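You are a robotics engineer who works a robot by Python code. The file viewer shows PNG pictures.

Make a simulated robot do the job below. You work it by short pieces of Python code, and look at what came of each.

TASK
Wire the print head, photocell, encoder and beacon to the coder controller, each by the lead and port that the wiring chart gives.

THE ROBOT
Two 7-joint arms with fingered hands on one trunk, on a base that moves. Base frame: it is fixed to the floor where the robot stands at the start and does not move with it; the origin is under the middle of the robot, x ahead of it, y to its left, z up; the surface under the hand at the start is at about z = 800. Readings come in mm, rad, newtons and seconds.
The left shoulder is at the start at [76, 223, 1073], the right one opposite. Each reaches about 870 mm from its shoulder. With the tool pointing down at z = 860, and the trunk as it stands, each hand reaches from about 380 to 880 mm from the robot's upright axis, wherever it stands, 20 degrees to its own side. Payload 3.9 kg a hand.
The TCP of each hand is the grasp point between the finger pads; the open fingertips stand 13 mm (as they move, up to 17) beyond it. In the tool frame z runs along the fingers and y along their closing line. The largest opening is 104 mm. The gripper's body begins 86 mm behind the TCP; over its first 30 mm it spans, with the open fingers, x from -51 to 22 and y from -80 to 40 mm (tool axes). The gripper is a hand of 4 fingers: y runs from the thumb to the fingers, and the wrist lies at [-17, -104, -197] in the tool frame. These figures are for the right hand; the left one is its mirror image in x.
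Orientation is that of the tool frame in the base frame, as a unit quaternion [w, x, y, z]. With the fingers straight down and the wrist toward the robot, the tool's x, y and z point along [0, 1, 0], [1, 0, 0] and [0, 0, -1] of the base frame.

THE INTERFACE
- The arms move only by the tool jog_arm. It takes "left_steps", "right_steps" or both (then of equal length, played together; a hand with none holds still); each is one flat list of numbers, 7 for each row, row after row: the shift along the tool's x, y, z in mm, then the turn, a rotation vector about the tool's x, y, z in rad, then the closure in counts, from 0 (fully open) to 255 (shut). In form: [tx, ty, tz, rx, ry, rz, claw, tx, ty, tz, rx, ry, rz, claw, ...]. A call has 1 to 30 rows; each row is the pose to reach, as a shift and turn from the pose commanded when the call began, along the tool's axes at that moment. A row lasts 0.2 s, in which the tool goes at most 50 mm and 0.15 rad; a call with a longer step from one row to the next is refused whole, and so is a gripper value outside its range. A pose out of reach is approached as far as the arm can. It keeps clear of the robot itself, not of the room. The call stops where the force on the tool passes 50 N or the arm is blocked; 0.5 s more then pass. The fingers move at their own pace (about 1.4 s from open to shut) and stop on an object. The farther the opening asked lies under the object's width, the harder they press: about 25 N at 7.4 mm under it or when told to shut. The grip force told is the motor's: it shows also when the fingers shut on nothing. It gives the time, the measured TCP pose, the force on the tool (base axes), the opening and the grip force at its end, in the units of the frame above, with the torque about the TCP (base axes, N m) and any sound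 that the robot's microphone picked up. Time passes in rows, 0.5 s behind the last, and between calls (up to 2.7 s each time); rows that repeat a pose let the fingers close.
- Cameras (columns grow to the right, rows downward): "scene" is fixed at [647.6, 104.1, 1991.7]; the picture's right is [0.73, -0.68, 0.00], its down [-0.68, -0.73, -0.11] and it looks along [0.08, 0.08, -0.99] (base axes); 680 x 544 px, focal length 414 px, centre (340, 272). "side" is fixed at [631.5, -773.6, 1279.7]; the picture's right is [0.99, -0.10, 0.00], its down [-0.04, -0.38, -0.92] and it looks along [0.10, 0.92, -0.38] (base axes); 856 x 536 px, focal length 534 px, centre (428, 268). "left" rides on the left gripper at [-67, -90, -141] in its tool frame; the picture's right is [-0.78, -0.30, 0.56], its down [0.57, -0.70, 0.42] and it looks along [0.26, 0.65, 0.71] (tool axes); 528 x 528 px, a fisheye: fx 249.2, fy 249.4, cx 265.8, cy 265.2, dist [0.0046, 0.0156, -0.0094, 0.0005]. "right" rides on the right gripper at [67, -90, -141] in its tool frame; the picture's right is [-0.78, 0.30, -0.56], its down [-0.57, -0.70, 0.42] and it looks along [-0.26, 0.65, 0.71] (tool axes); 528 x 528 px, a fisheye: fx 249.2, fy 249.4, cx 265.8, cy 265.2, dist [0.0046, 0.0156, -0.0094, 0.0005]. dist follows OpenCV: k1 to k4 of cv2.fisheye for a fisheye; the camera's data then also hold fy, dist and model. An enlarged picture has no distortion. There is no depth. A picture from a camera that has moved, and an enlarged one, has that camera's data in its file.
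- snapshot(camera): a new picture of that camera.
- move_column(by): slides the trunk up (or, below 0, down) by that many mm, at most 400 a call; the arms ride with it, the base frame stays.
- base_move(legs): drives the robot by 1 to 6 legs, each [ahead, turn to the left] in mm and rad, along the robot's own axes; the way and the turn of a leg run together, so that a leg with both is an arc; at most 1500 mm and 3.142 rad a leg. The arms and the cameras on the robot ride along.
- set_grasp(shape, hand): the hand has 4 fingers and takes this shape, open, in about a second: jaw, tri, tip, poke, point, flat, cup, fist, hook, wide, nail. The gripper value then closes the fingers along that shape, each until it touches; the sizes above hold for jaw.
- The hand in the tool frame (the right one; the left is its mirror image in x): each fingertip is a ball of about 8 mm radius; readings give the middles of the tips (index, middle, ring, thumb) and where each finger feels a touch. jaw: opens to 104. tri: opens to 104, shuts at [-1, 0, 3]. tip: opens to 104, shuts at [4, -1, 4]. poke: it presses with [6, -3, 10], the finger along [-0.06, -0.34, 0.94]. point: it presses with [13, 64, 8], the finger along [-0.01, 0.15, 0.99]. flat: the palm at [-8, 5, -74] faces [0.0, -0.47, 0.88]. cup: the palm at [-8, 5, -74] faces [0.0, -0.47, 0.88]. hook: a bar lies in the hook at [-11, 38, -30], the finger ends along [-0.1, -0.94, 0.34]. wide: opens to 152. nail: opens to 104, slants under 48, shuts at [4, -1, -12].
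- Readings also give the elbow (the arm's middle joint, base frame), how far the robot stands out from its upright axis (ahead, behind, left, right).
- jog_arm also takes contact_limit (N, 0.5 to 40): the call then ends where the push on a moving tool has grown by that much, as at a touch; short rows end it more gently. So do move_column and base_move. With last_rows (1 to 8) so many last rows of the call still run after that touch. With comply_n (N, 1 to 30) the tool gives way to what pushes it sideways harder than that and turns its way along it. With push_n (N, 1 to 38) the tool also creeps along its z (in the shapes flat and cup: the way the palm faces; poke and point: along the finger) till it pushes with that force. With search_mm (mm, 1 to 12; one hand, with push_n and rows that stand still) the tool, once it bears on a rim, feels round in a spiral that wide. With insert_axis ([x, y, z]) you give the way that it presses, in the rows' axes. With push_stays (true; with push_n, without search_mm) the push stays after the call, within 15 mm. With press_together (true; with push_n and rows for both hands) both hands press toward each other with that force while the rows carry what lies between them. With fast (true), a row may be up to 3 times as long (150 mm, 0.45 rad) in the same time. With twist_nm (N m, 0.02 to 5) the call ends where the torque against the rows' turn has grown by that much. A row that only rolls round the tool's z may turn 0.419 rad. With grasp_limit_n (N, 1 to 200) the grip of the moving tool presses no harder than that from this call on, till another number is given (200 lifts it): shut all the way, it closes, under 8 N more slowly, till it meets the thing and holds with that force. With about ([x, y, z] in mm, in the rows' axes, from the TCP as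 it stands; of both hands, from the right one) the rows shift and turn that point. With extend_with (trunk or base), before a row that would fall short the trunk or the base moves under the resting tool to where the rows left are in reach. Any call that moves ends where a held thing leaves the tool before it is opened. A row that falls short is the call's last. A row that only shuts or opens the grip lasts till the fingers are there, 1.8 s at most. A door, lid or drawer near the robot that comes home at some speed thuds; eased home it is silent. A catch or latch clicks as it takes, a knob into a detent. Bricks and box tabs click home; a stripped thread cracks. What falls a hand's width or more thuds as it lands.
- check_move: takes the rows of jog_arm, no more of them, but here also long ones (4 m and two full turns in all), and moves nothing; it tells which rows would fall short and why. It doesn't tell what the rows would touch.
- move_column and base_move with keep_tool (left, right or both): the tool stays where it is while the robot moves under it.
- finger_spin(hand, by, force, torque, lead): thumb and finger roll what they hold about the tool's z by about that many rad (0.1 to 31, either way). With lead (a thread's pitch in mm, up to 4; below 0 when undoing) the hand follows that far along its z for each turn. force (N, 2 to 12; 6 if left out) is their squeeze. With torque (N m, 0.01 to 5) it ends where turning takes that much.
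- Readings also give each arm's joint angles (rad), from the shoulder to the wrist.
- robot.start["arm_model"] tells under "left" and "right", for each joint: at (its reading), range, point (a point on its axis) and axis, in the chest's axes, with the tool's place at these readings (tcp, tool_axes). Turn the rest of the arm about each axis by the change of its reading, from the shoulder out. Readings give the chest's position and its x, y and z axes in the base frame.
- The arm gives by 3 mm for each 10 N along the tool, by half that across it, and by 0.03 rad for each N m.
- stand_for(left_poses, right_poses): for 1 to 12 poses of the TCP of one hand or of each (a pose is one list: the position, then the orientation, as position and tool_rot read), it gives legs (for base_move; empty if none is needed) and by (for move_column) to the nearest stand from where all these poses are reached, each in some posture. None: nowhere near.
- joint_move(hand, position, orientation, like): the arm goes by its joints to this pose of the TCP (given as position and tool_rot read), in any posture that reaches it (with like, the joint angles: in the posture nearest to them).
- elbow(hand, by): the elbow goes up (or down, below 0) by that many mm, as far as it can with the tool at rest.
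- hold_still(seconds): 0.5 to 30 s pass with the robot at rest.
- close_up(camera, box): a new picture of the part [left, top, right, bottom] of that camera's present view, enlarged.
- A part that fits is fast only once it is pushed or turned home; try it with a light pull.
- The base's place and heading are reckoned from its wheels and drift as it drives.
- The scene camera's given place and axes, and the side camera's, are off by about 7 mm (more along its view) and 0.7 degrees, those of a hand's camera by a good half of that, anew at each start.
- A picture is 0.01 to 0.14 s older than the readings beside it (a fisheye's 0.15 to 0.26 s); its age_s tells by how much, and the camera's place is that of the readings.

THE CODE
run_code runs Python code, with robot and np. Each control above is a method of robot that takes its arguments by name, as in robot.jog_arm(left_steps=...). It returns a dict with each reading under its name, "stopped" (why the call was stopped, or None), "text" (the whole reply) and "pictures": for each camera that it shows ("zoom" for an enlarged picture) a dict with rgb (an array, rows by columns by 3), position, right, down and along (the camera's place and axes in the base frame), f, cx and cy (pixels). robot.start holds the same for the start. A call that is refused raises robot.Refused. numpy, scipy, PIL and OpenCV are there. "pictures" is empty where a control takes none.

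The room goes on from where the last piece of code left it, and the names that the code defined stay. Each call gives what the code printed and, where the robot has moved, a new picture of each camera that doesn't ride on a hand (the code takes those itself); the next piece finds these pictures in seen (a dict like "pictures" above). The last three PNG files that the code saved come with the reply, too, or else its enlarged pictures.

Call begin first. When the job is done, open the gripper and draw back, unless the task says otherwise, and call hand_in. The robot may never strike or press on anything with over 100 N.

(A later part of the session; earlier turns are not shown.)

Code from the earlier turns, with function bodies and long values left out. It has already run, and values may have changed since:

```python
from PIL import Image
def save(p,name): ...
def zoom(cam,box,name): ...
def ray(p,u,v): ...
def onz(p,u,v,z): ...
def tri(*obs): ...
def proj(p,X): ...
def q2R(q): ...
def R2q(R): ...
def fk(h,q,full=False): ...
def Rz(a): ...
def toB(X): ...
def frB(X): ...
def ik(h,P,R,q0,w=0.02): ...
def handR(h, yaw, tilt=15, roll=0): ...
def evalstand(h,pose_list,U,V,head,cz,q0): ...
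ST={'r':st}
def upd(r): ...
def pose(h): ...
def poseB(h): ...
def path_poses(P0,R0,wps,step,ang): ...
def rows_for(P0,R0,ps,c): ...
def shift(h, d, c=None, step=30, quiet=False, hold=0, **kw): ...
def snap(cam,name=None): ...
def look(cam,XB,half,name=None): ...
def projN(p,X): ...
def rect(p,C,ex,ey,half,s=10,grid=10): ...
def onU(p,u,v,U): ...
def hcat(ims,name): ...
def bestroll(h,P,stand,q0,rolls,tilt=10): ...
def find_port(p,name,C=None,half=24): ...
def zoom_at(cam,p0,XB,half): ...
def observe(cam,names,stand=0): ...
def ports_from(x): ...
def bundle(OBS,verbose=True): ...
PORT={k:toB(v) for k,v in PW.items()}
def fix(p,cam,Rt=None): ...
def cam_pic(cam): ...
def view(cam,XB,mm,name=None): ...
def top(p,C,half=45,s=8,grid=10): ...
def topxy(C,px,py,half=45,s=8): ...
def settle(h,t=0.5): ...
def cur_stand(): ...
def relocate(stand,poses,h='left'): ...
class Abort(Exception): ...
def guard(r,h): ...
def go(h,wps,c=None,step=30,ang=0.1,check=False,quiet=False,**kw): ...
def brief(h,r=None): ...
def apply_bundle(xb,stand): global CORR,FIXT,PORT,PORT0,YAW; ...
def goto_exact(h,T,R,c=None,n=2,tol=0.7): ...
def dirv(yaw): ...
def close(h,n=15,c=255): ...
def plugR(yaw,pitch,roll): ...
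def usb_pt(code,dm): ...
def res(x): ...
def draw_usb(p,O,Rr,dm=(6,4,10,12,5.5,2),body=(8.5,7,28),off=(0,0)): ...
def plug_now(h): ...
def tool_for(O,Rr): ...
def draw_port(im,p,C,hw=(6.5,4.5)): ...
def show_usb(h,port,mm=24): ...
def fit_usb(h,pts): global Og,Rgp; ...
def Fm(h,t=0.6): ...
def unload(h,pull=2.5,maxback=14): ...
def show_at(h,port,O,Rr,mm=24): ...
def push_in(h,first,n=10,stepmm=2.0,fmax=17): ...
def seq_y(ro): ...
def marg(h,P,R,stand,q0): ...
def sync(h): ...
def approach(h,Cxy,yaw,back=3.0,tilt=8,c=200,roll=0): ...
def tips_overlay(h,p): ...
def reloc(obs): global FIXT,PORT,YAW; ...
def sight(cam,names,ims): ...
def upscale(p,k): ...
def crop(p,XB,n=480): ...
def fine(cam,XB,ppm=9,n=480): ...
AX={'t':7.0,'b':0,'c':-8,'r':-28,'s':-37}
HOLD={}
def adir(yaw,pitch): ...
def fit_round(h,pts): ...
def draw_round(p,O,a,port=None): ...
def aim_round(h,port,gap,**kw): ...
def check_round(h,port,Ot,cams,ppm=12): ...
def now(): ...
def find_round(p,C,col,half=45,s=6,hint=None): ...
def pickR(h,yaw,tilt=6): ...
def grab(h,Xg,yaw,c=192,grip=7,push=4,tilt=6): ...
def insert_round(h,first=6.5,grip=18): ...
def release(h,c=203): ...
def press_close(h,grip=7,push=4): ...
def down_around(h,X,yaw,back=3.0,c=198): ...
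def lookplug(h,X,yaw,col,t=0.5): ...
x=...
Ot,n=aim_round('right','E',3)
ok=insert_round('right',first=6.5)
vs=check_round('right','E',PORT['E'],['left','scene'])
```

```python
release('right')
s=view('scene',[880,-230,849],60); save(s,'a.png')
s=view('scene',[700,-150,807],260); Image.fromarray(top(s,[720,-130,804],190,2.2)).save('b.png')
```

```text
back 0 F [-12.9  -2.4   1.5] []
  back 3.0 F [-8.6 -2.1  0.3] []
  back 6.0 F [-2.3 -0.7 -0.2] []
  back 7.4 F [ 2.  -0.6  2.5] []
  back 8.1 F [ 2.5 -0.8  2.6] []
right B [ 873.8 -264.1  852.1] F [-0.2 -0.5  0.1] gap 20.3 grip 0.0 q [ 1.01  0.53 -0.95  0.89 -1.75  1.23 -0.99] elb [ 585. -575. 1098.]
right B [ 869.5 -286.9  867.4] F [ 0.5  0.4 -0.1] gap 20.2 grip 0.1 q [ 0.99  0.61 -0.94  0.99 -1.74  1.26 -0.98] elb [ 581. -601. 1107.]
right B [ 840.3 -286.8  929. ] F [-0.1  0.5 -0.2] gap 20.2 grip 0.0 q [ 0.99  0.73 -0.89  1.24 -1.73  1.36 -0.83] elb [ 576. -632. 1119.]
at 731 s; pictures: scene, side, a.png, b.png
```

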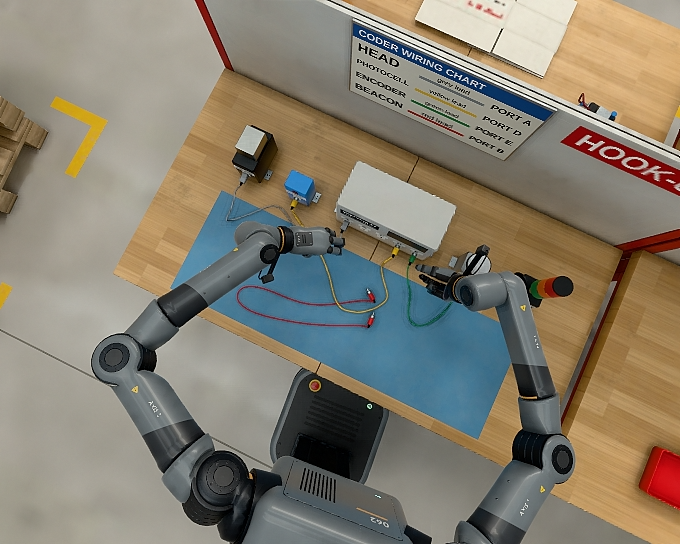

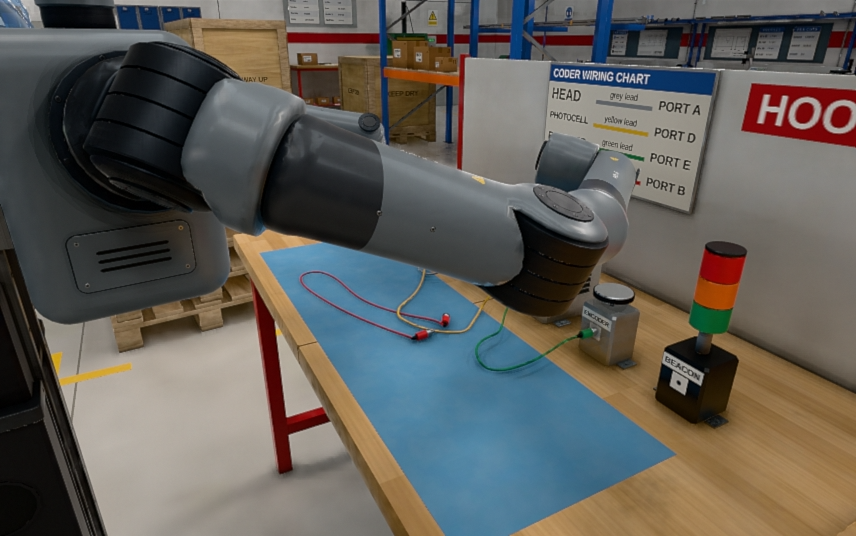

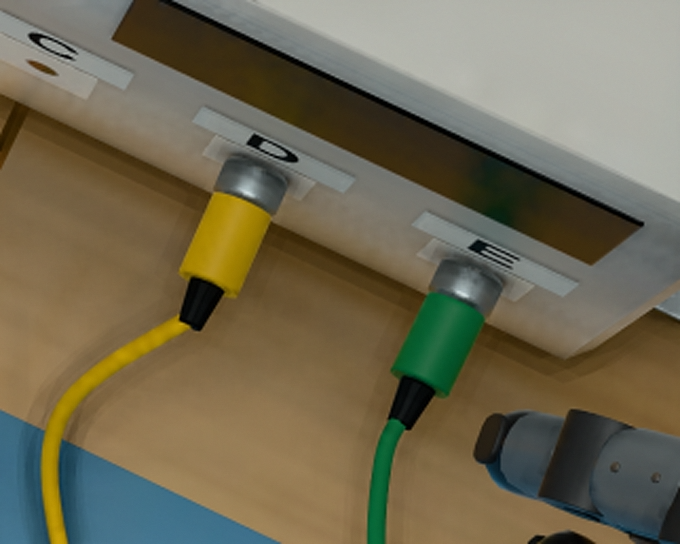

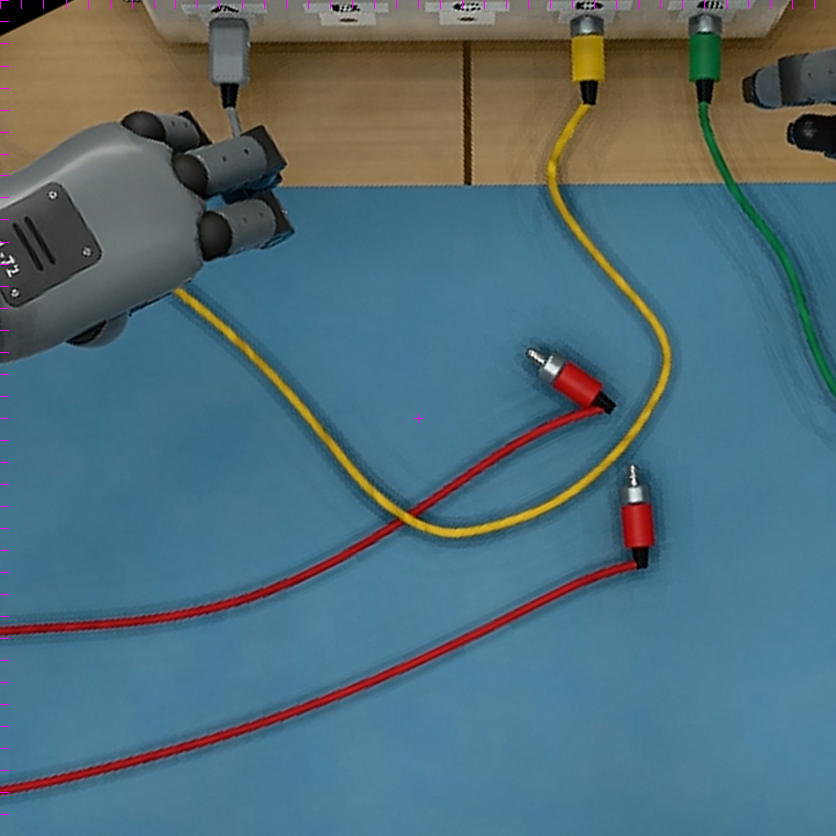

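```python
st=cur_stand(); print(st, PORT['B'], PORT['bea'])
qR=ST['r']['right_joint angles']
for dV,dU in [(0,0),(80,0),(150,0),(80,20)]:
  for cz in [1215,1160,1110]:
    out=[]
    for roll in [35,42,48]:
        m,o=marg('right',[886,PORT['B'][1]-6,853],handR('right',0,6,roll),(st[0]+dU,st[1]+dV,st[2],cz),qR)
        out.append((roll,round(m,2),round(o[0][3],2),round(o[4][2])))
    m,o=marg('right',[886,PORT['bea'][1]-7,853],handR('right',0,6,55),(st[0]+dU,st[1]+dV,st[2],cz),qR)
    print(dV,dU,cz,out,'bea',round(m,2),round(o[0][3],2),o[4].round())
print(ST['r']['stands out'])
```

```text
(np.float64(216.571547362251), np.float64(-312.4490596451208), np.float64(5.991269267865466), np.float64(1210.7)) [ 891.22 -100.28  849.06] [ 894.94 -573.72  849.06]
0 0 1215 [(35, -1, np.float64(0.14), 1164), (42, -1, np.float64(0.15), 1147), (48, -1, np.float64(0.17), 1146)] bea 0.86 0.9 [ 524. -722. 1150.]
0 0 1160 [(35, -1, np.float64(0.09), 1142), (42, -1, np.float64(0.11), 1136), (48, np.float64(0.17), np.float64(0.21), 1122)] bea 0.82 1.0 [ 520. -735. 1127.]
0 0 1110 [(35, -1, np.float64(0.14), 1110), (42, -1, np.float64(0.16), 1097), (48, np.float64(0.33), np.float64(0.36), 1101)] bea 0.7 1.05 [ 514. -742. 1085.]
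80 0 1215 [(35, np.float64(0.3), np.float64(0.33), 1164), (42, np.float64(0.47), np.float64(0.51), 1161), (48, np.float64(0.57), np.float64(0.6), 1155)] bea 0.64 0.68 [ 523. -643. 1149.]
80 0 1160 [(35, np.float64(0.48), np.float64(0.52), 1143), (42, np.float64(0.62), np.float64(0.65), 1139), (48, np.float64(0.7), np.float64(0.73), 1132)] bea 0.73 0.8 [ 514. -659. 1120.]
80 0 1110 [(35, np.float64(0.56), np.float64(0.6), 1123), (42, np.float64(0.69), np.float64(0.72), 1119), (48, np.float64(0.77), np.float64(0.8), 1111)] bea 0.65 0.86 [ 509. -667. 1089.]
150 0 1215 [(35, np.float64(0.69), np.float64(0.72), 1177), (42, np.float64(0.76), np.float64(0.8), 1169), (48, np.float64(0.81), np.float64(0.84), 1160)] bea 0.27 0.31 [ 545. -548. 1147.]
150 0 1160 [(35, np.float64(0.73), np.float64(0.83), 1157), (42, np.float64(0.8), np.float64(0.9), 1148), (48, np.float64(0.87), np.float64(0.95), 1137)] bea 0.46 0.49 [ 530. -575. 1122.]
150 0 1110 [(35, np.float64(0.67), np.float64(0.88), 1137), (42, np.float64(0.75), np.float64(0.96), 1128), (48, np.float64(0.81), np.float64(1.01), 1117)] bea 0.55 0.59 [ 522. -587. 1098.]
80 20 1215 [(35, np.float64(0.54), np.float64(0.57), 1172), (42, np.float64(0.66), np.float64(0.69), 1167), (48, np.float64(0.73), np.float64(0.77), 1158)] bea 0.79 0.83 [ 522. -663. 1152.]
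80 20 1160 [(35, np.float64(0.66), np.float64(0.7), 1152), (42, np.float64(0.77), np.float64(0.81), 1145), (48, np.float64(0.84), np.float64(0.88), 1136)] bea 0.75 0.93 [ 514. -675. 1121.]
80 20 1110 [(35, np.float64(0.65), np.float64(0.76), 1133), (42, np.float64(0.74), np.float64(0.87), 1126), (48, np.float64(0.82), np.float64(0.94), 1116)] bea 0.68 0.99 [ 509. -682. 1093.]
[696.0, 237.0, 543.0, 431.0]
at 731 s; pictures: none, as the robot has not moved
```

```python
qL=ST['r']['left_joint angles']
for hd in [16,21,26,31]:
  for cz in [1215,1170]:
    s_=(st[0],st[1],hd,cz); out=[]
    for roll in [35,42,48]:
        m,o=marg('right',[886,PORT['B'][1]-6,853],handR('right',0,6,roll),s_,qR)
        out.append((roll,float(round(m,2)),round(o[4][2])))
    m,o=marg('right',[886,PORT['bea'][1]-7,853],handR('right',0,6,55),s_,qR)
    m2,o2=marg('right',[740,-195,813],pickR('right',55),s_,qR)
    m3,o3=marg('right',[672,-230,813],pickR('right',0),s_,qR)
    m4,o4=marg('left',[785,PORT['B'][1]+210,920],handR('left',-148,0,20),s_,qL)
    m5,o5=marg('left',[785,PORT['bea'][1]+210,920],handR('left',-148,0,20),s_,qL)
    print(hd,cz,out,'bea',round(m,2),o[4].round(),'picks',round(m2,2),round(m3,2),'obs',round(m4,2),round(m5,2),o5[4].round())
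```

```text
16 1215 [(35, 0.23, 1162), (42, 0.46, 1162), (48, 0.58, 1156)] bea 0.92 [ 529. -730. 1161.] picks 0.64 0.42 obs 0.66 0.8 [ 465.   37. 1080.]
16 1170 [(35, 0.41, 1145), (42, 0.59, 1143), (48, 0.69, 1137)] bea 0.86 [ 523. -739. 1139.] picks 0.64 0.41 obs 0.65 0.83 [ 472.   43. 1052.]
21 1215 [(35, 0.54, 1172), (42, 0.68, 1168), (48, 0.76, 1161)] bea 0.99 [ 536. -728. 1182.] picks 0.61 0.44 obs 0.65 0.7 [ 457.   28. 1093.]
21 1170 [(35, 0.64, 1155), (42, 0.77, 1150), (48, 0.85, 1142)] bea 0.89 [ 526. -736. 1150.] picks 0.63 0.42 obs 0.64 0.74 [ 464.   36. 1069.]
26 1215 [(35, 0.73, 1180), (42, 0.84, 1174), (48, 0.91, 1166)] bea 1.02 [ 540. -723. 1193.] picks 0.61 0.45 obs 0.62 0.6 [ 450.   18. 1111.]
26 1170 [(35, 0.73, 1163), (42, 0.82, 1156), (48, 0.91, 1147)] bea 0.95 [ 531. -729. 1169.] picks 0.61 0.43 obs 0.62 0.64 [ 455.   27. 1089.]
31 1215 [(35, 0.79, 1187), (42, 0.89, 1180), (48, 0.98, 1172)] bea 0.95 [ 548. -713. 1212.] picks 0.61 0.45 obs -1 0.48 [ 440.    3. 1127.]
31 1170 [(35, 0.74, 1169), (42, 0.84, 1161), (48, 0.92, 1152)] bea 0.77 [ 548. -708. 1215.] picks 0.58 0.43 obs 0.54 0.53 [ 445.   13. 1105.]
at 731 s; pictures: none, as the robot has not moved
```

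```python
wr=[([780,-330,980],handR('right',0,6,45)),([690,-440,980],handR('right',10,6,30))]
wl=[([680,-70,980],handR('left',-148,0,20))]
assert go('right',wr,check=True) and go('left',wl,check=True)
go('right',wr,step=30); go('left',wl,step=30)
r=upd(robot.base_move(legs=[[0,0.297]])); print(r['stopped'],cur_stand()); brief('left'); brief('right')
wr=[([720,-470,930],handR('right',20,20,10))]
wl=[([720,60,940],handR('left',-110,10,10))]
assert go('right',wr,check=True) and go('left',wl,check=True)
go('right',wr,step=30); go('left',wl,step=30); settle('right',0.6)
ims=[]; obs=sight('left',['B','C'],ims)+sight('right',['B','C','bea'],ims)
hcat(ims,'a.png')
save(snap('right'),'b.png'); save(snap('left'),'c.png')
```

```text
every row is in reach
every row is in reach
right B [ 690.8 -441.7  979.1] F [ 0.2 -0.3 -0.1] gap 20.2 grip 0.1 q [ 0.93  1.32 -0.87  2.04 -1.76  1.62 -0.69] elb [ 496. -759. 1204.]
left B [681.1 -68.6 978.9] F [-0.1 -0.5  0.4] gap 23.7 grip 0.0 q [ 0.67  1.71 -0.85  2.2   2.37 -0.47 -0.95] elb [ 306.  200. 1263.]
None (np.float64(217.09031301020292), np.float64(-313.842215129087), np.float64(23.141897075501184), np.float64(1212.2))
left B [588.3  56.3 980. ] F [-0.4 -0.5  0.7] gap 23.7 grip 0.0 q [ 0.67  1.7  -0.85  2.2   2.37 -0.47 -0.95] elb [ 148.  205. 1259.]
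right B [ 708.  -293.1  978. ] F [ 0.8 -0.7  0.1] gap 20.2 grip 0.1 q [ 0.92  1.31 -0.88  2.03 -1.77  1.62 -0.69] elb [ 616. -652. 1204.]
every row is in reach
every row is in reach
right B [ 720.  -470.9  931.9] F [ 0.3 -0.   0.9] gap 20.2 grip 0.1 q [ 0.66  1.8  -0.93  2.35 -2.13  1.42 -0.43] elb [ 525. -728. 1278.]
left B [719.7  60.4 936.9] F [0.1 0.1 0.1] gap 23.7 grip 0.0 q [ 1.    1.24 -1.19  1.85  1.61 -0.52 -0.  ] elb [ 270.  206. 1198.]
['B', 'C']
['bea']
at 741 s; pictures: scene, side, a.png, b.png, c.png
```

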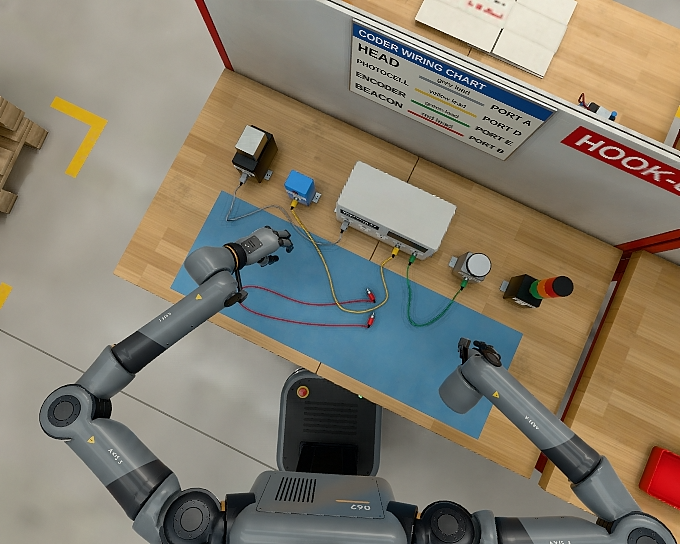

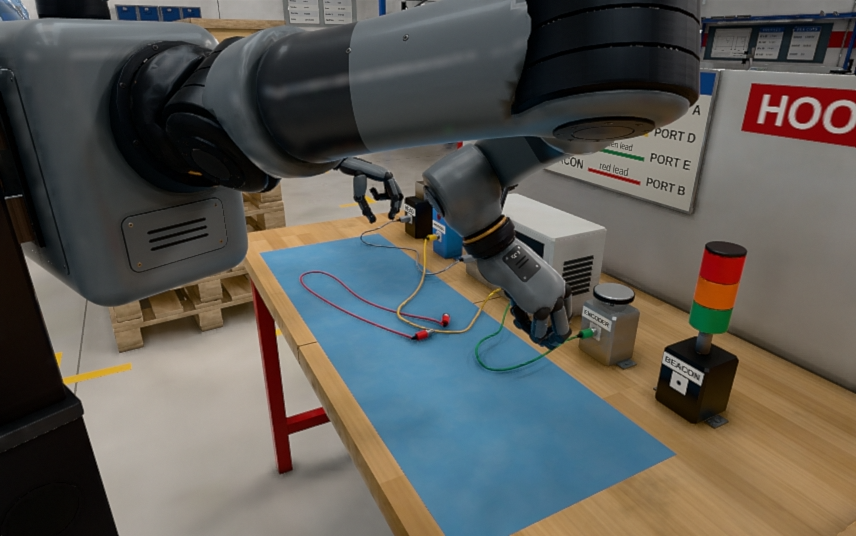

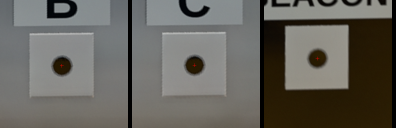

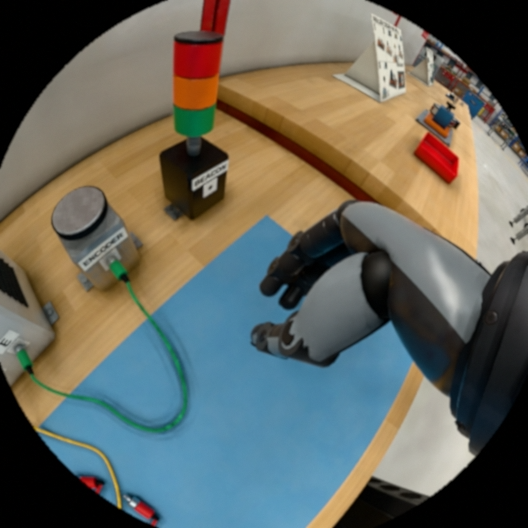

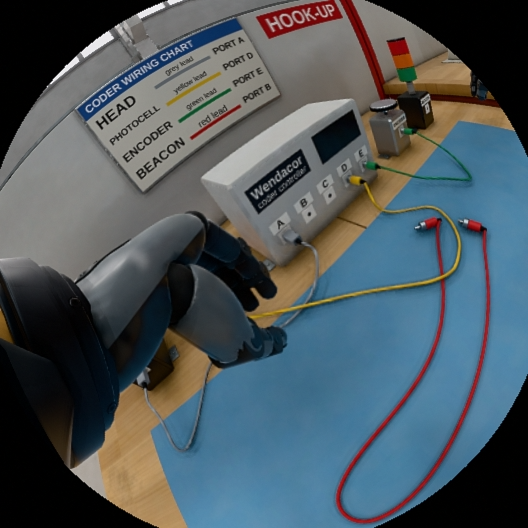

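```python
wr=[([700,-260,920],handR('right',85,10,0))]
assert go('right',wr,check=True); go('right',wr,step=30); settle('right',0.6)
ims=[]; obs+=sight('right',['B','C','bea'],ims); obs+=sight('left',['bea'],ims)
old={k:v.copy() for k,v in PORT.items()}; reloc(obs); print({k:(PORT[k]-old[k]).round(1) for k in ['B','bea']},YAW)
X,yaw,mv,im=lookplug('right',np.array([737,-199,807.]),55,'red'); print(mv)
v=view('right',X,70); hcat([im,top(v,X,45,6)],'a.png')
```

```text
every row is in reach
right B [ 702.2 -260.6  920.1] F [-0.1 -0.9 -0.4] gap 20.2 grip 0.1 q [ 0.9   1.22 -1.07  2.25 -2.47  1.45 -1.31] elb [ 625. -637. 1182.]
['B', 'C']
[]
shift [ -4.81   5.22 -13.9 ] rms 0.45 max 0.67
{'B': array([-1.5,  2.3,  0. ]), 'bea': array([1.6, 2.3, 0. ])} 0.8214469183344185
plug [ 735.1 -199.6  807. ] 54.0 size 17.1 22.3 t 746.5
plug [ 735.4 -199.8  807. ] 52.7 size 16.9 22.4 t 747.0
0.34696278010075177
at 747 s; pictures: scene, side, a.png
```

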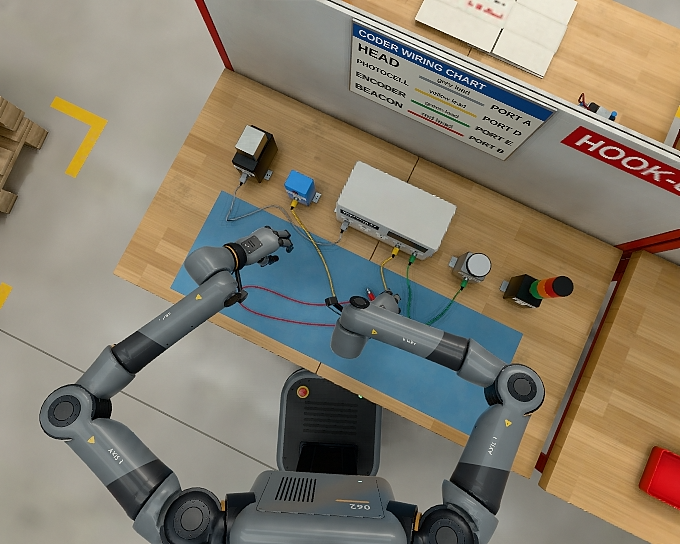

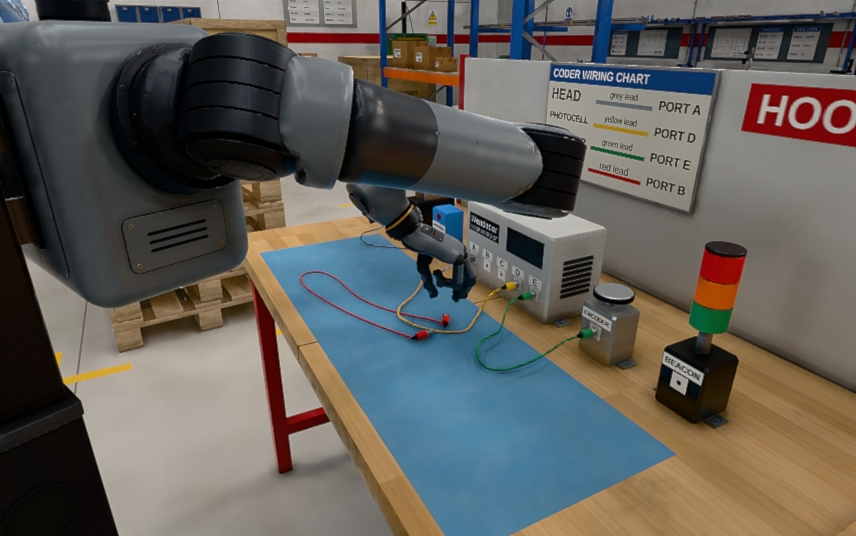

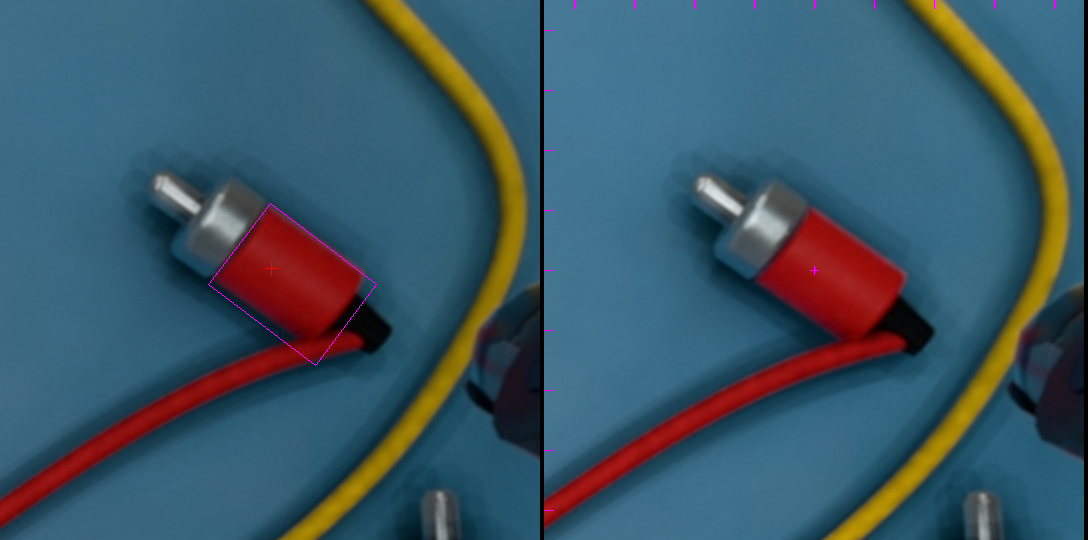

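```python
X=np.array([736.7,-200.1,807.]); yaw=55
Xg=X+1.0*dirv(yaw-90)
im2=down_around('right',Xg,yaw,back=-7); Image.fromarray(im2).save('a.png')
s=view('left',X,50); save(s,'b.png')
```

```text
right B [ 740.6 -195.1  812.5] F [ 0.3 -0.  -0.2] gap 22.3 grip 0.1 q [ 1.14  0.66 -1.44  1.6  -2.46  1.64 -0.82] elb [ 662. -474. 1145.]
    ["stopped in row 7 (right hand): the force on the tool changed by as much as was asked; the commanded pose now lies on the row's line, as far along as the tool got", 'right_touch: [-, -, -, [-6.6, -22.0, 12.1]]']
err [ 0.9 -0.5  6.1]
at 752 s; pictures: scene, side, a.png, b.png
```

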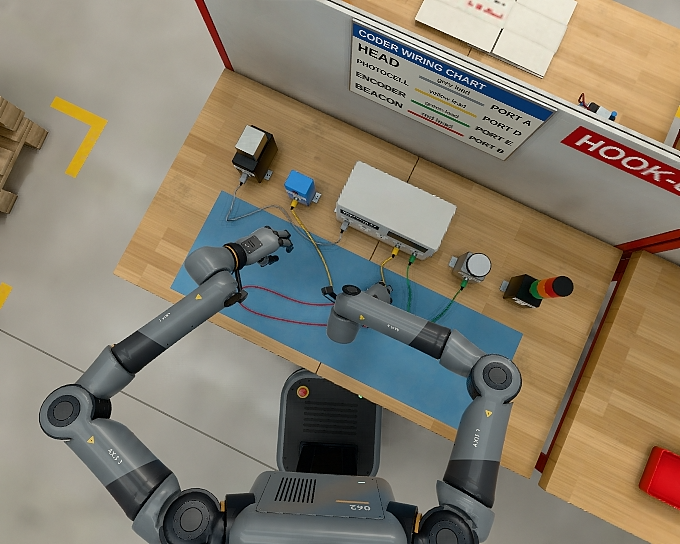

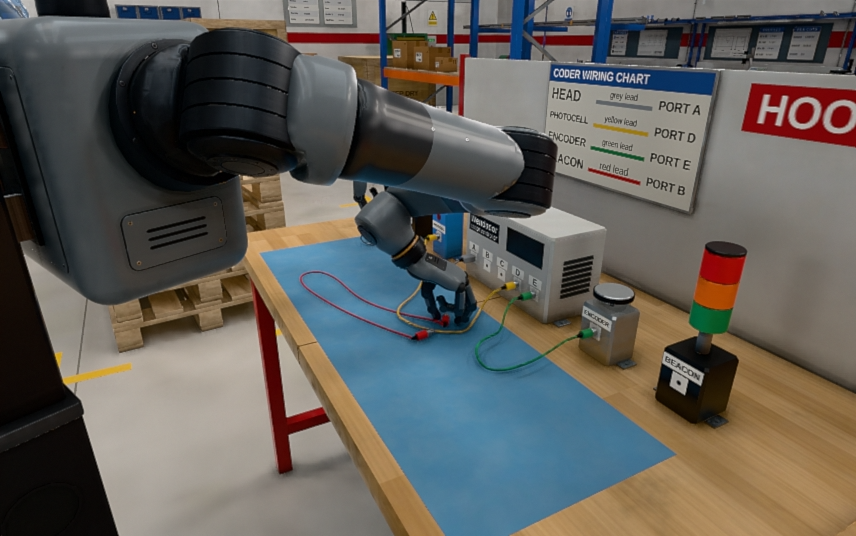

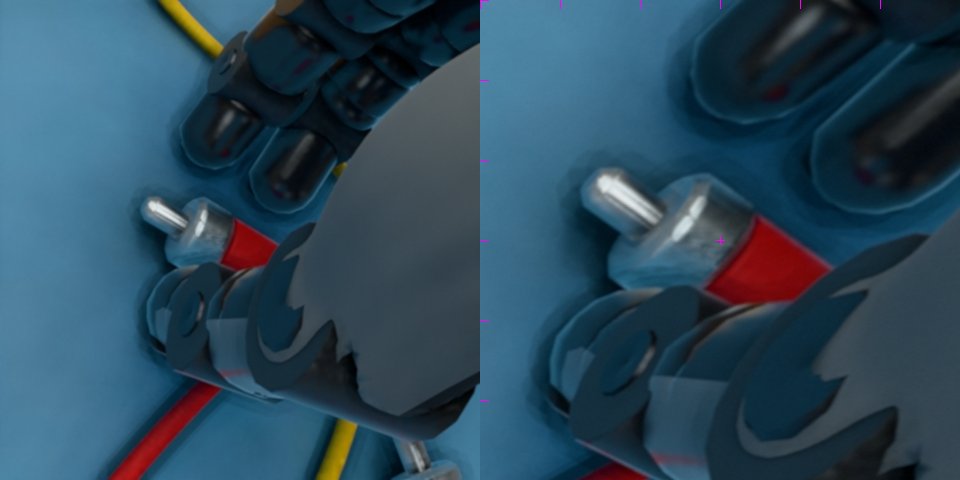

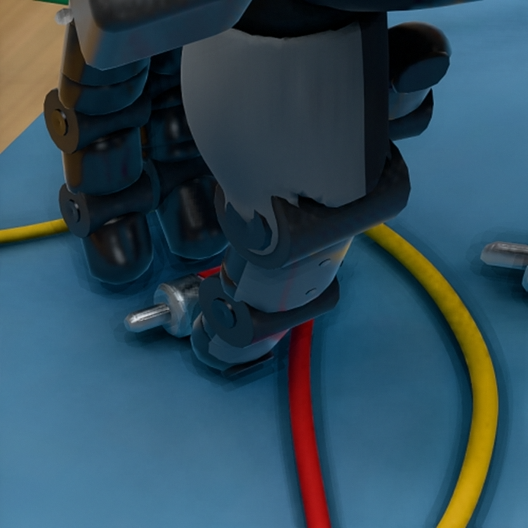

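```python
h='right'
r=shift(h,dirv(55)*-2.5+[0,0,0.5],step=1,quiet=True)
press_close(h)
r=shift(h,[0,0,6],step=2); guard(r,h); assert r['right_finger_gap']>5
wps=[([755,-180,820],pickR(h,35)),([770,-164,820],pickR(h,12))]
assert go(h,wps,check=True); go(h,wps,step=5,ang=0.06)
P,R=sync(h)
s=view('left',P,60); save(s,'b.png')
s=view('right',P,60); save(s,'a.png')
```

```text
right B [ 738.5 -198.1  812.7] F [-0.4  0.5  5.4] gap 22.6 grip 0.0 q [ 1.14  0.67 -1.44  1.61 -2.46  1.64 -0.81] elb [ 663. -478. 1145.]
    ['right_touch: [-, [-16.6, 17.1, 11.4], -, [-5.4, -22.4, 12.3]]']
right B [ 738.2 -197.9  813.1] F [ 1.4 -0.   2.1] gap 7.3 grip 7.4 q [ 1.14  0.67 -1.45  1.61 -2.46  1.65 -0.81] elb [ 663. -478. 1145.]
    ['right_touch: [[7.8, 6.7, 6.2], [-13.6, 6.0, 8.5], -, [1.0, -7.7, 3.3]]']
[[7.8, 11.8, 4.3], [-11.3, 10.8, 3.9], [-29.8, -7.6, -55.2], [0.4, -13.8, 2.7]] 755.1
right B [ 740.6 -197.8  818.5] F [ 1.1  0.1 -0.1] gap 8.5 grip 7.8 q [ 1.15  0.67 -1.44  1.62 -2.45  1.66 -0.81] elb [ 665. -477. 1145.]
    ['right_touch: [[7.8, 5.7, 5.3], [-10.7, 5.0, 4.6], -, [0.8, -7.2, 4.7]]']
every row is in reach
right B [ 770.2 -164.6  819.2] F [ 0.5  0.4 -0.3] gap 6.9 grip 6.7 q [ 1.22  0.3  -1.37  0.92 -2.2   1.84 -0.49] elb [ 637. -372. 1136.]
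    ['right_touch: [[8.6, 4.8, 6.0], [-10.3, 5.5, 5.5], -, [-0.8, -8.7, 3.8]]']
at 759 s; pictures: scene, side, b.png, a.png
```

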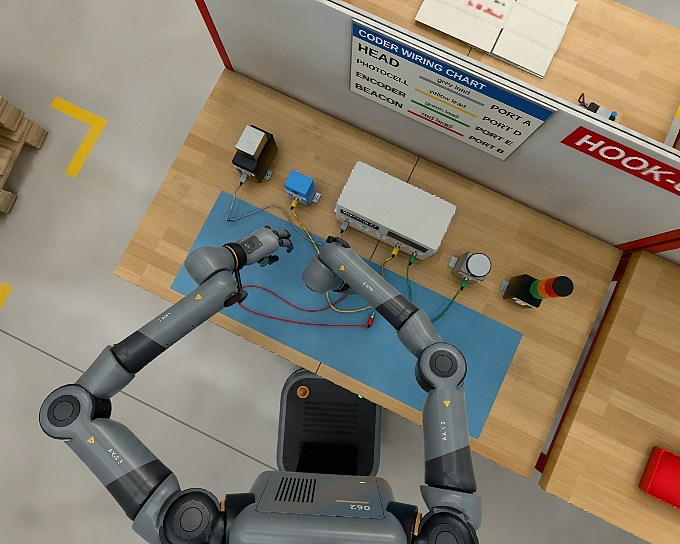

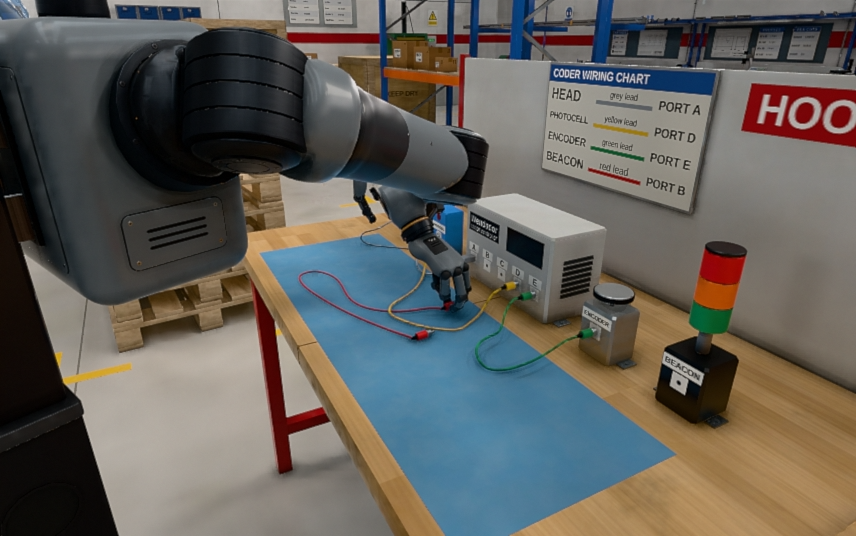

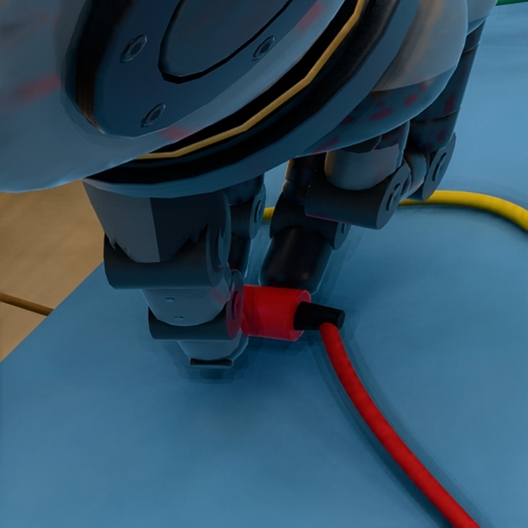

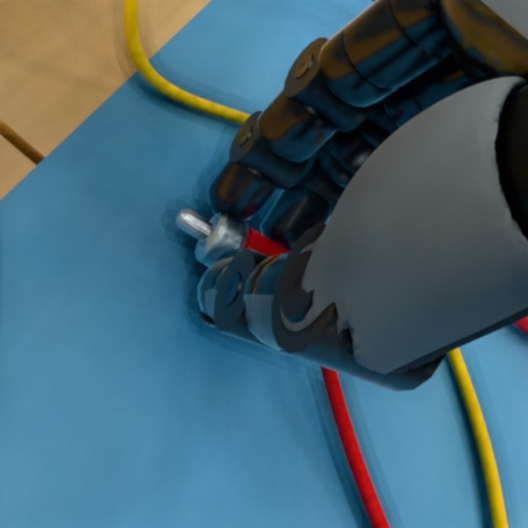

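```python
go('left',[([720,130,940],handR('left',-120,10,10))],step=30)
h='right'
r=shift(h,[0,0,-8],step=2,contact_limit=1.5); guard(r,h)
r=shift(h,[0,0,1],c=198,hold=5); guard(r,h)
settle(h,0.6)
r=shift(h,[0,0,28],step=5); guard(r,h)
X,yaw,mv,im=lookplug('right',np.array([765,-165,807.]),12,'red'); print(mv)
v=view('right',X,70); hcat([im,top(v,X,45,6)],'a.png')
```

```text
left B [718.7 132.3 940.2] F [ 0.1  0.1 -0.8] gap 23.7 grip 0.1 q [ 0.94  1.15 -0.98  1.5   2.04 -0.84 -0.64] elb [ 284.  201. 1183.]
right B [ 769.9 -162.8  812.9] F [-0.3 -0.1  1. ] gap 7.7 grip 6.8 q [ 1.22  0.29 -1.37  0.9  -2.2   1.84 -0.49] elb [ 635. -370. 1132.]
    ["stopped in row 4 (right hand): the force on the tool changed by as much as was asked; the commanded pose now lies on the row's line, as far along as the tool got", 'right_touch: [[8.3, 4.5, 6.5], [-10.3, 4.2, 4.6], -, [-0.6, -9.0, 3.8]]']
right B [ 769.9 -164.2  814.7] F [-1.2  0.8 -0.1] gap 20.5 grip 0.0 q [ 1.22  0.3  -1.37  0.91 -2.2   1.84 -0.49] elb [ 635. -370. 1133.]
right B [ 770.7 -163.6  843.4] F [-1.2  0.3 -0.3] gap 20.8 grip 0.0 q [ 1.25  0.34 -1.36  0.98 -2.17  1.89 -0.48] elb [ 643. -378. 1147.]
plug [ 766.5 -164.7  807. ] 11.6 size 14.9 20.4 t 767.1
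plug [ 766.5 -164.8  807. ] 11.3 size 14.8 20.4 t 767.6
0.1210644205727642
at 768 s; pictures: scene, side, a.png
```

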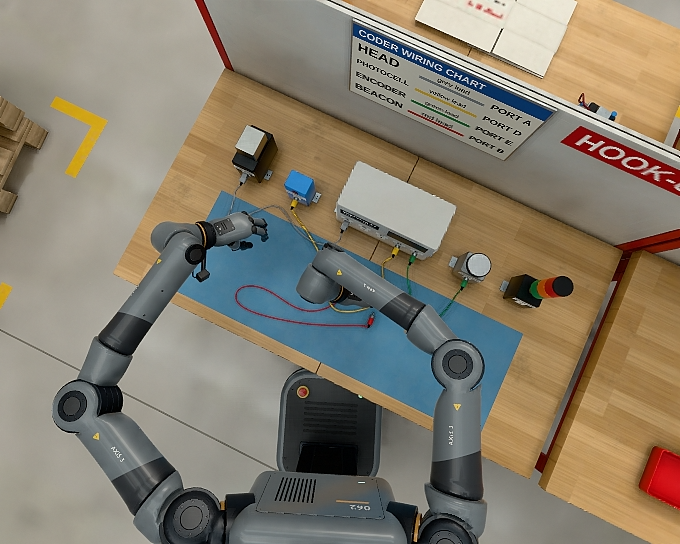

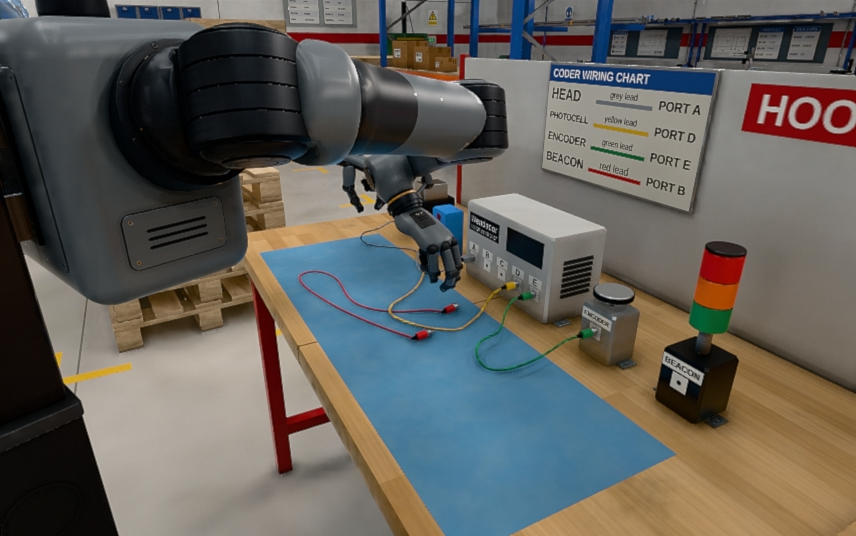

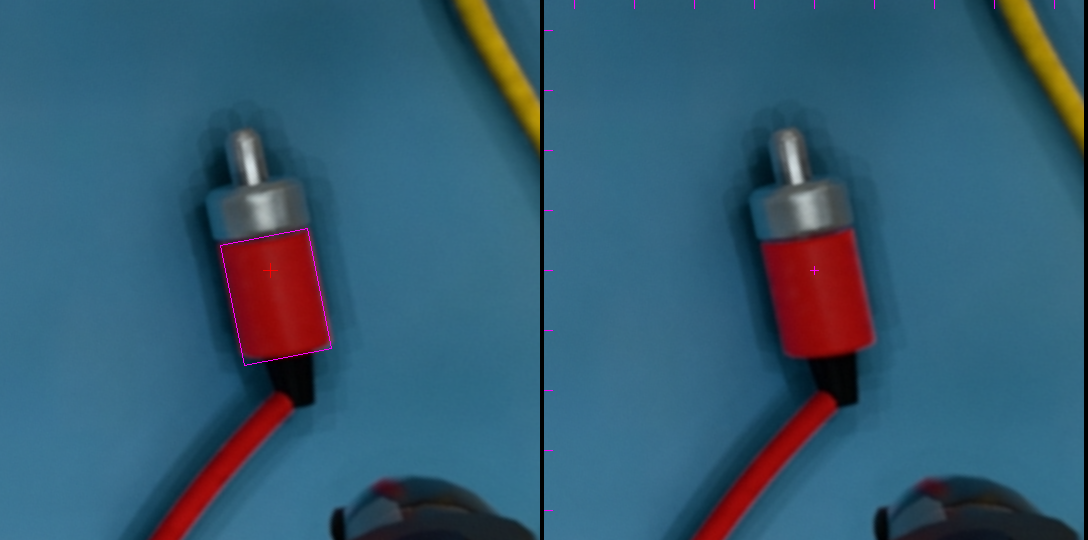

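```python
h='right'
im2=down_around(h,X,yaw,back=3); press_close(h)
r=shift(h,[0,0,22],step=4); guard(r,h); assert r['right_finger_gap']>6
Vp=PORT['B'][1]
wps=[([785,-140,862],handR(h,5,6,22)),([815,Vp-10,868],handR(h,0,6,42)),([845,Vp-4,862],handR(h,0,6,45))]
assert go(h,wps,check=True); go(h,wps,step=8,ang=0.06)
wl=[([785,Vp+210,920],handR('left',-148,0,20))]
assert go('left',wl,check=True); go('left',wl,step=20)
settle(h,0.6); P,R=sync(h); brief(h)
vs=[fine(c,P+[14,3,-4]) for c in ['right','left','scene']]
for p,nm in zip(vs,'abc'): save(p,nm+'.png')
```

```text
right B [ 762.5 -165.6  814.1] F [-1.1  0.   0.4] gap 23.1 grip 0.0 q [ 1.36  0.31 -1.65  0.93 -1.88  1.73 -0.41] elb [ 640. -362. 1161.]
    ["stopped in row 8 (right hand): the force on the tool changed by as much as was asked; the commanded pose now lies on the row's line, as far along as the tool got"]
err [-0.8 -0.1  7.2]
right B [ 762.7 -165.9  813.6] F [-0.7 -0.1  4.9] gap 23.0 grip 0.0 q [ 1.36  0.31 -1.65  0.93 -1.88  1.73 -0.41] elb [ 644. -359. 1165.]
    ['right_touch: [-, [-15.9, 16.8, 12.5], -, [-4.0, -21.6, 12.4]]']
right B [ 762.5 -165.6  813.6] F [-0.2  0.6  2.1] gap 10.4 grip 7.2 q [ 1.36  0.31 -1.65  0.92 -1.88  1.73 -0.41] elb [ 640. -360. 1161.]
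    ['right_touch: [[9.3, 5.6, 6.0], [-11.9, 6.6, 6.9], -, [-0.4, -9.5, 5.3]]']
[[7.8, 10.8, 3.3], [-10.5, 11.5, 3.7], [-29.9, -7.1, -56.5], [0.3, -14.8, 2.5]] 775.5
right B [ 761.9 -167.4  834.4] F [0.1 0.5 0.5] gap 10.7 grip 5.2 q [ 1.4   0.35 -1.64  0.98 -1.87  1.76 -0.4 ] elb [ 648. -367. 1172.]
    ['right_touch: [[9.5, 4.8, 6.1], [-10.0, 4.6, 5.6], -, [0.4, -9.4, 4.6]]']
every row is in reach
right B [ 846.2 -102.9  862.2] F [ 0.3 -0.  -1. ] gap 9.0 grip 4.9 q [ 1.21  0.65 -1.31  1.06 -1.69  1.16 -0.46] elb [ 665. -466. 1158.]
    ['right_touch: [[8.3, 4.7, 6.0], [-10.2, 6.0, 5.0], -, [-0.7, -9.1, 5.2]]']
every row is in reach
left B [784.9 111.3 920.8] F [0.1 0.9 1.3] gap 23.7 grip 0.0 q [ 1.06  0.71 -0.8   0.83  2.13 -1.25 -1.38] elb [ 388.  137. 1141.]
right B [ 847.2 -100.9  862.6] F [ 0.3  0.4 -1.1] gap 9.0 grip 5.1 q [ 1.21  0.66 -1.31  1.06 -1.69  1.16 -0.46] elb [ 665. -466. 1158.]
    ['right_touch: [[7.5, 5.4, 6.6], [-10.5, 6.1, 4.6], -, [0.4, -8.7, 5.0]]']
at 784 s; pictures: scene, side, a.png, b.png, c.png
```

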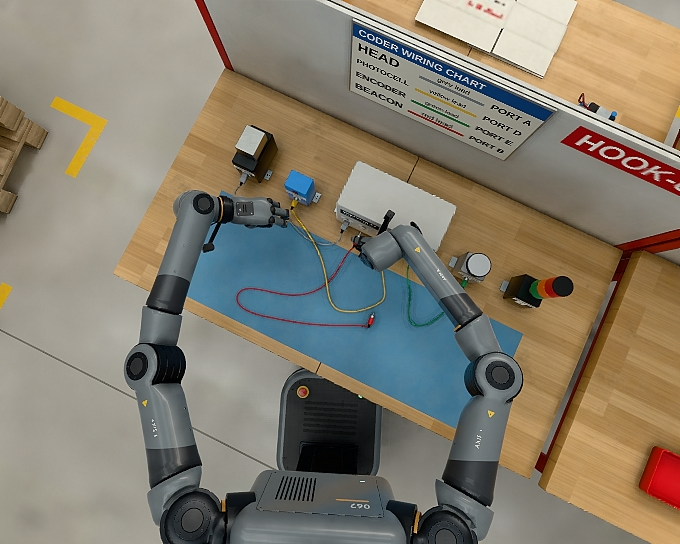

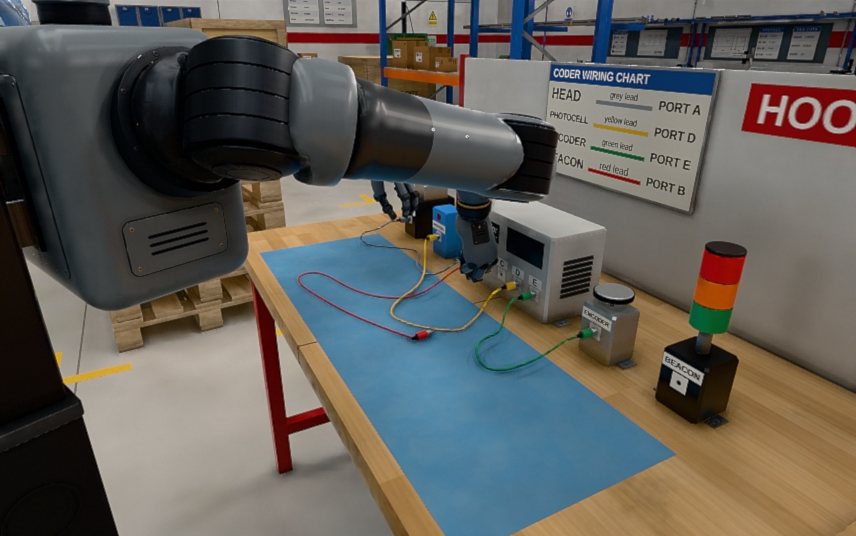

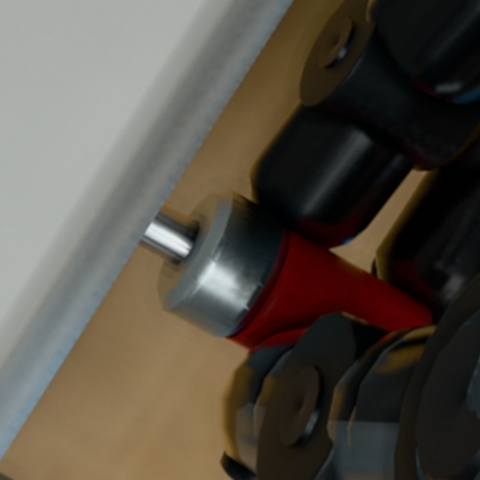

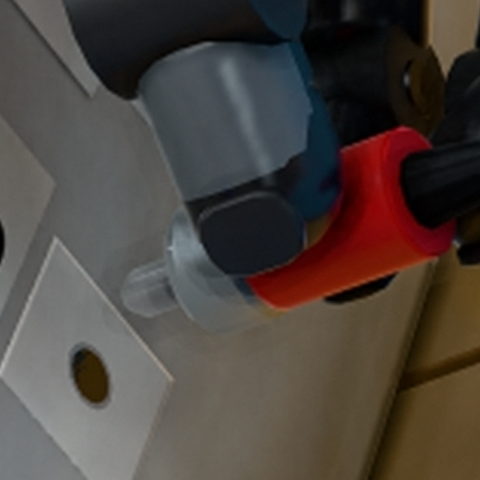

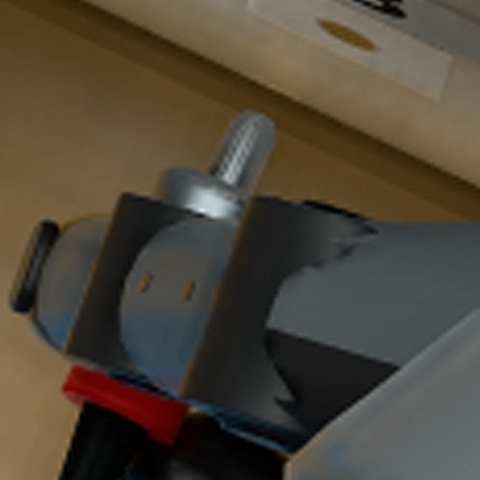

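```python
x=fit_round('right',[(vs[0],dict(b=(184,244))),(vs[1],dict(t=(145,292),r=(416,191))),(vs[2],dict(t=(253,134),b=(228,186),x=(121,412)))])
Ot,n=aim_round('right','B',3); settle('right',0.5); brief('right')
vs=check_round('right','B',Ot,['left','scene'])
s=view('side',[870,-160,860],80); save(s,'c.png')
```

```text
fit [865.85 -94.21 858.96   1.03   1.98  -0.29  -0.43   0.04  -0.11  -0.15   0.  ] 1.8
in tool (array([17.7 , -2.17,  9.32]), array([ 0.99, -0.04,  0.1 ]))
camera at end [ 928. -146. 1019.]
every row is in reach
right B [ 857.8 -104.3  852.6] F [-0.8  0.7 -0.3] gap 9.0 grip 5.1 q [ 1.19  0.62 -1.29  0.95 -1.65  1.18 -0.55] elb [ 665. -458. 1150.]
    ['right_touch: [[7.5, 5.2, 6.3], [-9.8, 6.0, 4.4], -, [-0.1, -8.7, 4.7]]']
right B [ 856.4 -105.8  853.2] F [-0.7 -0.1 -1.2] gap 9.0 grip 4.9 q [ 1.19  0.62 -1.29  0.96 -1.65  1.18 -0.55] elb [ 664. -458. 1148.]
    ['right_touch: [[8.1, 5.2, 5.8], [-9.9, 6.3, 4.3], -, [0.3, -9.2, 4.6]]']
at 786 s; pictures: scene, side, a.png, b.png, c.png
```

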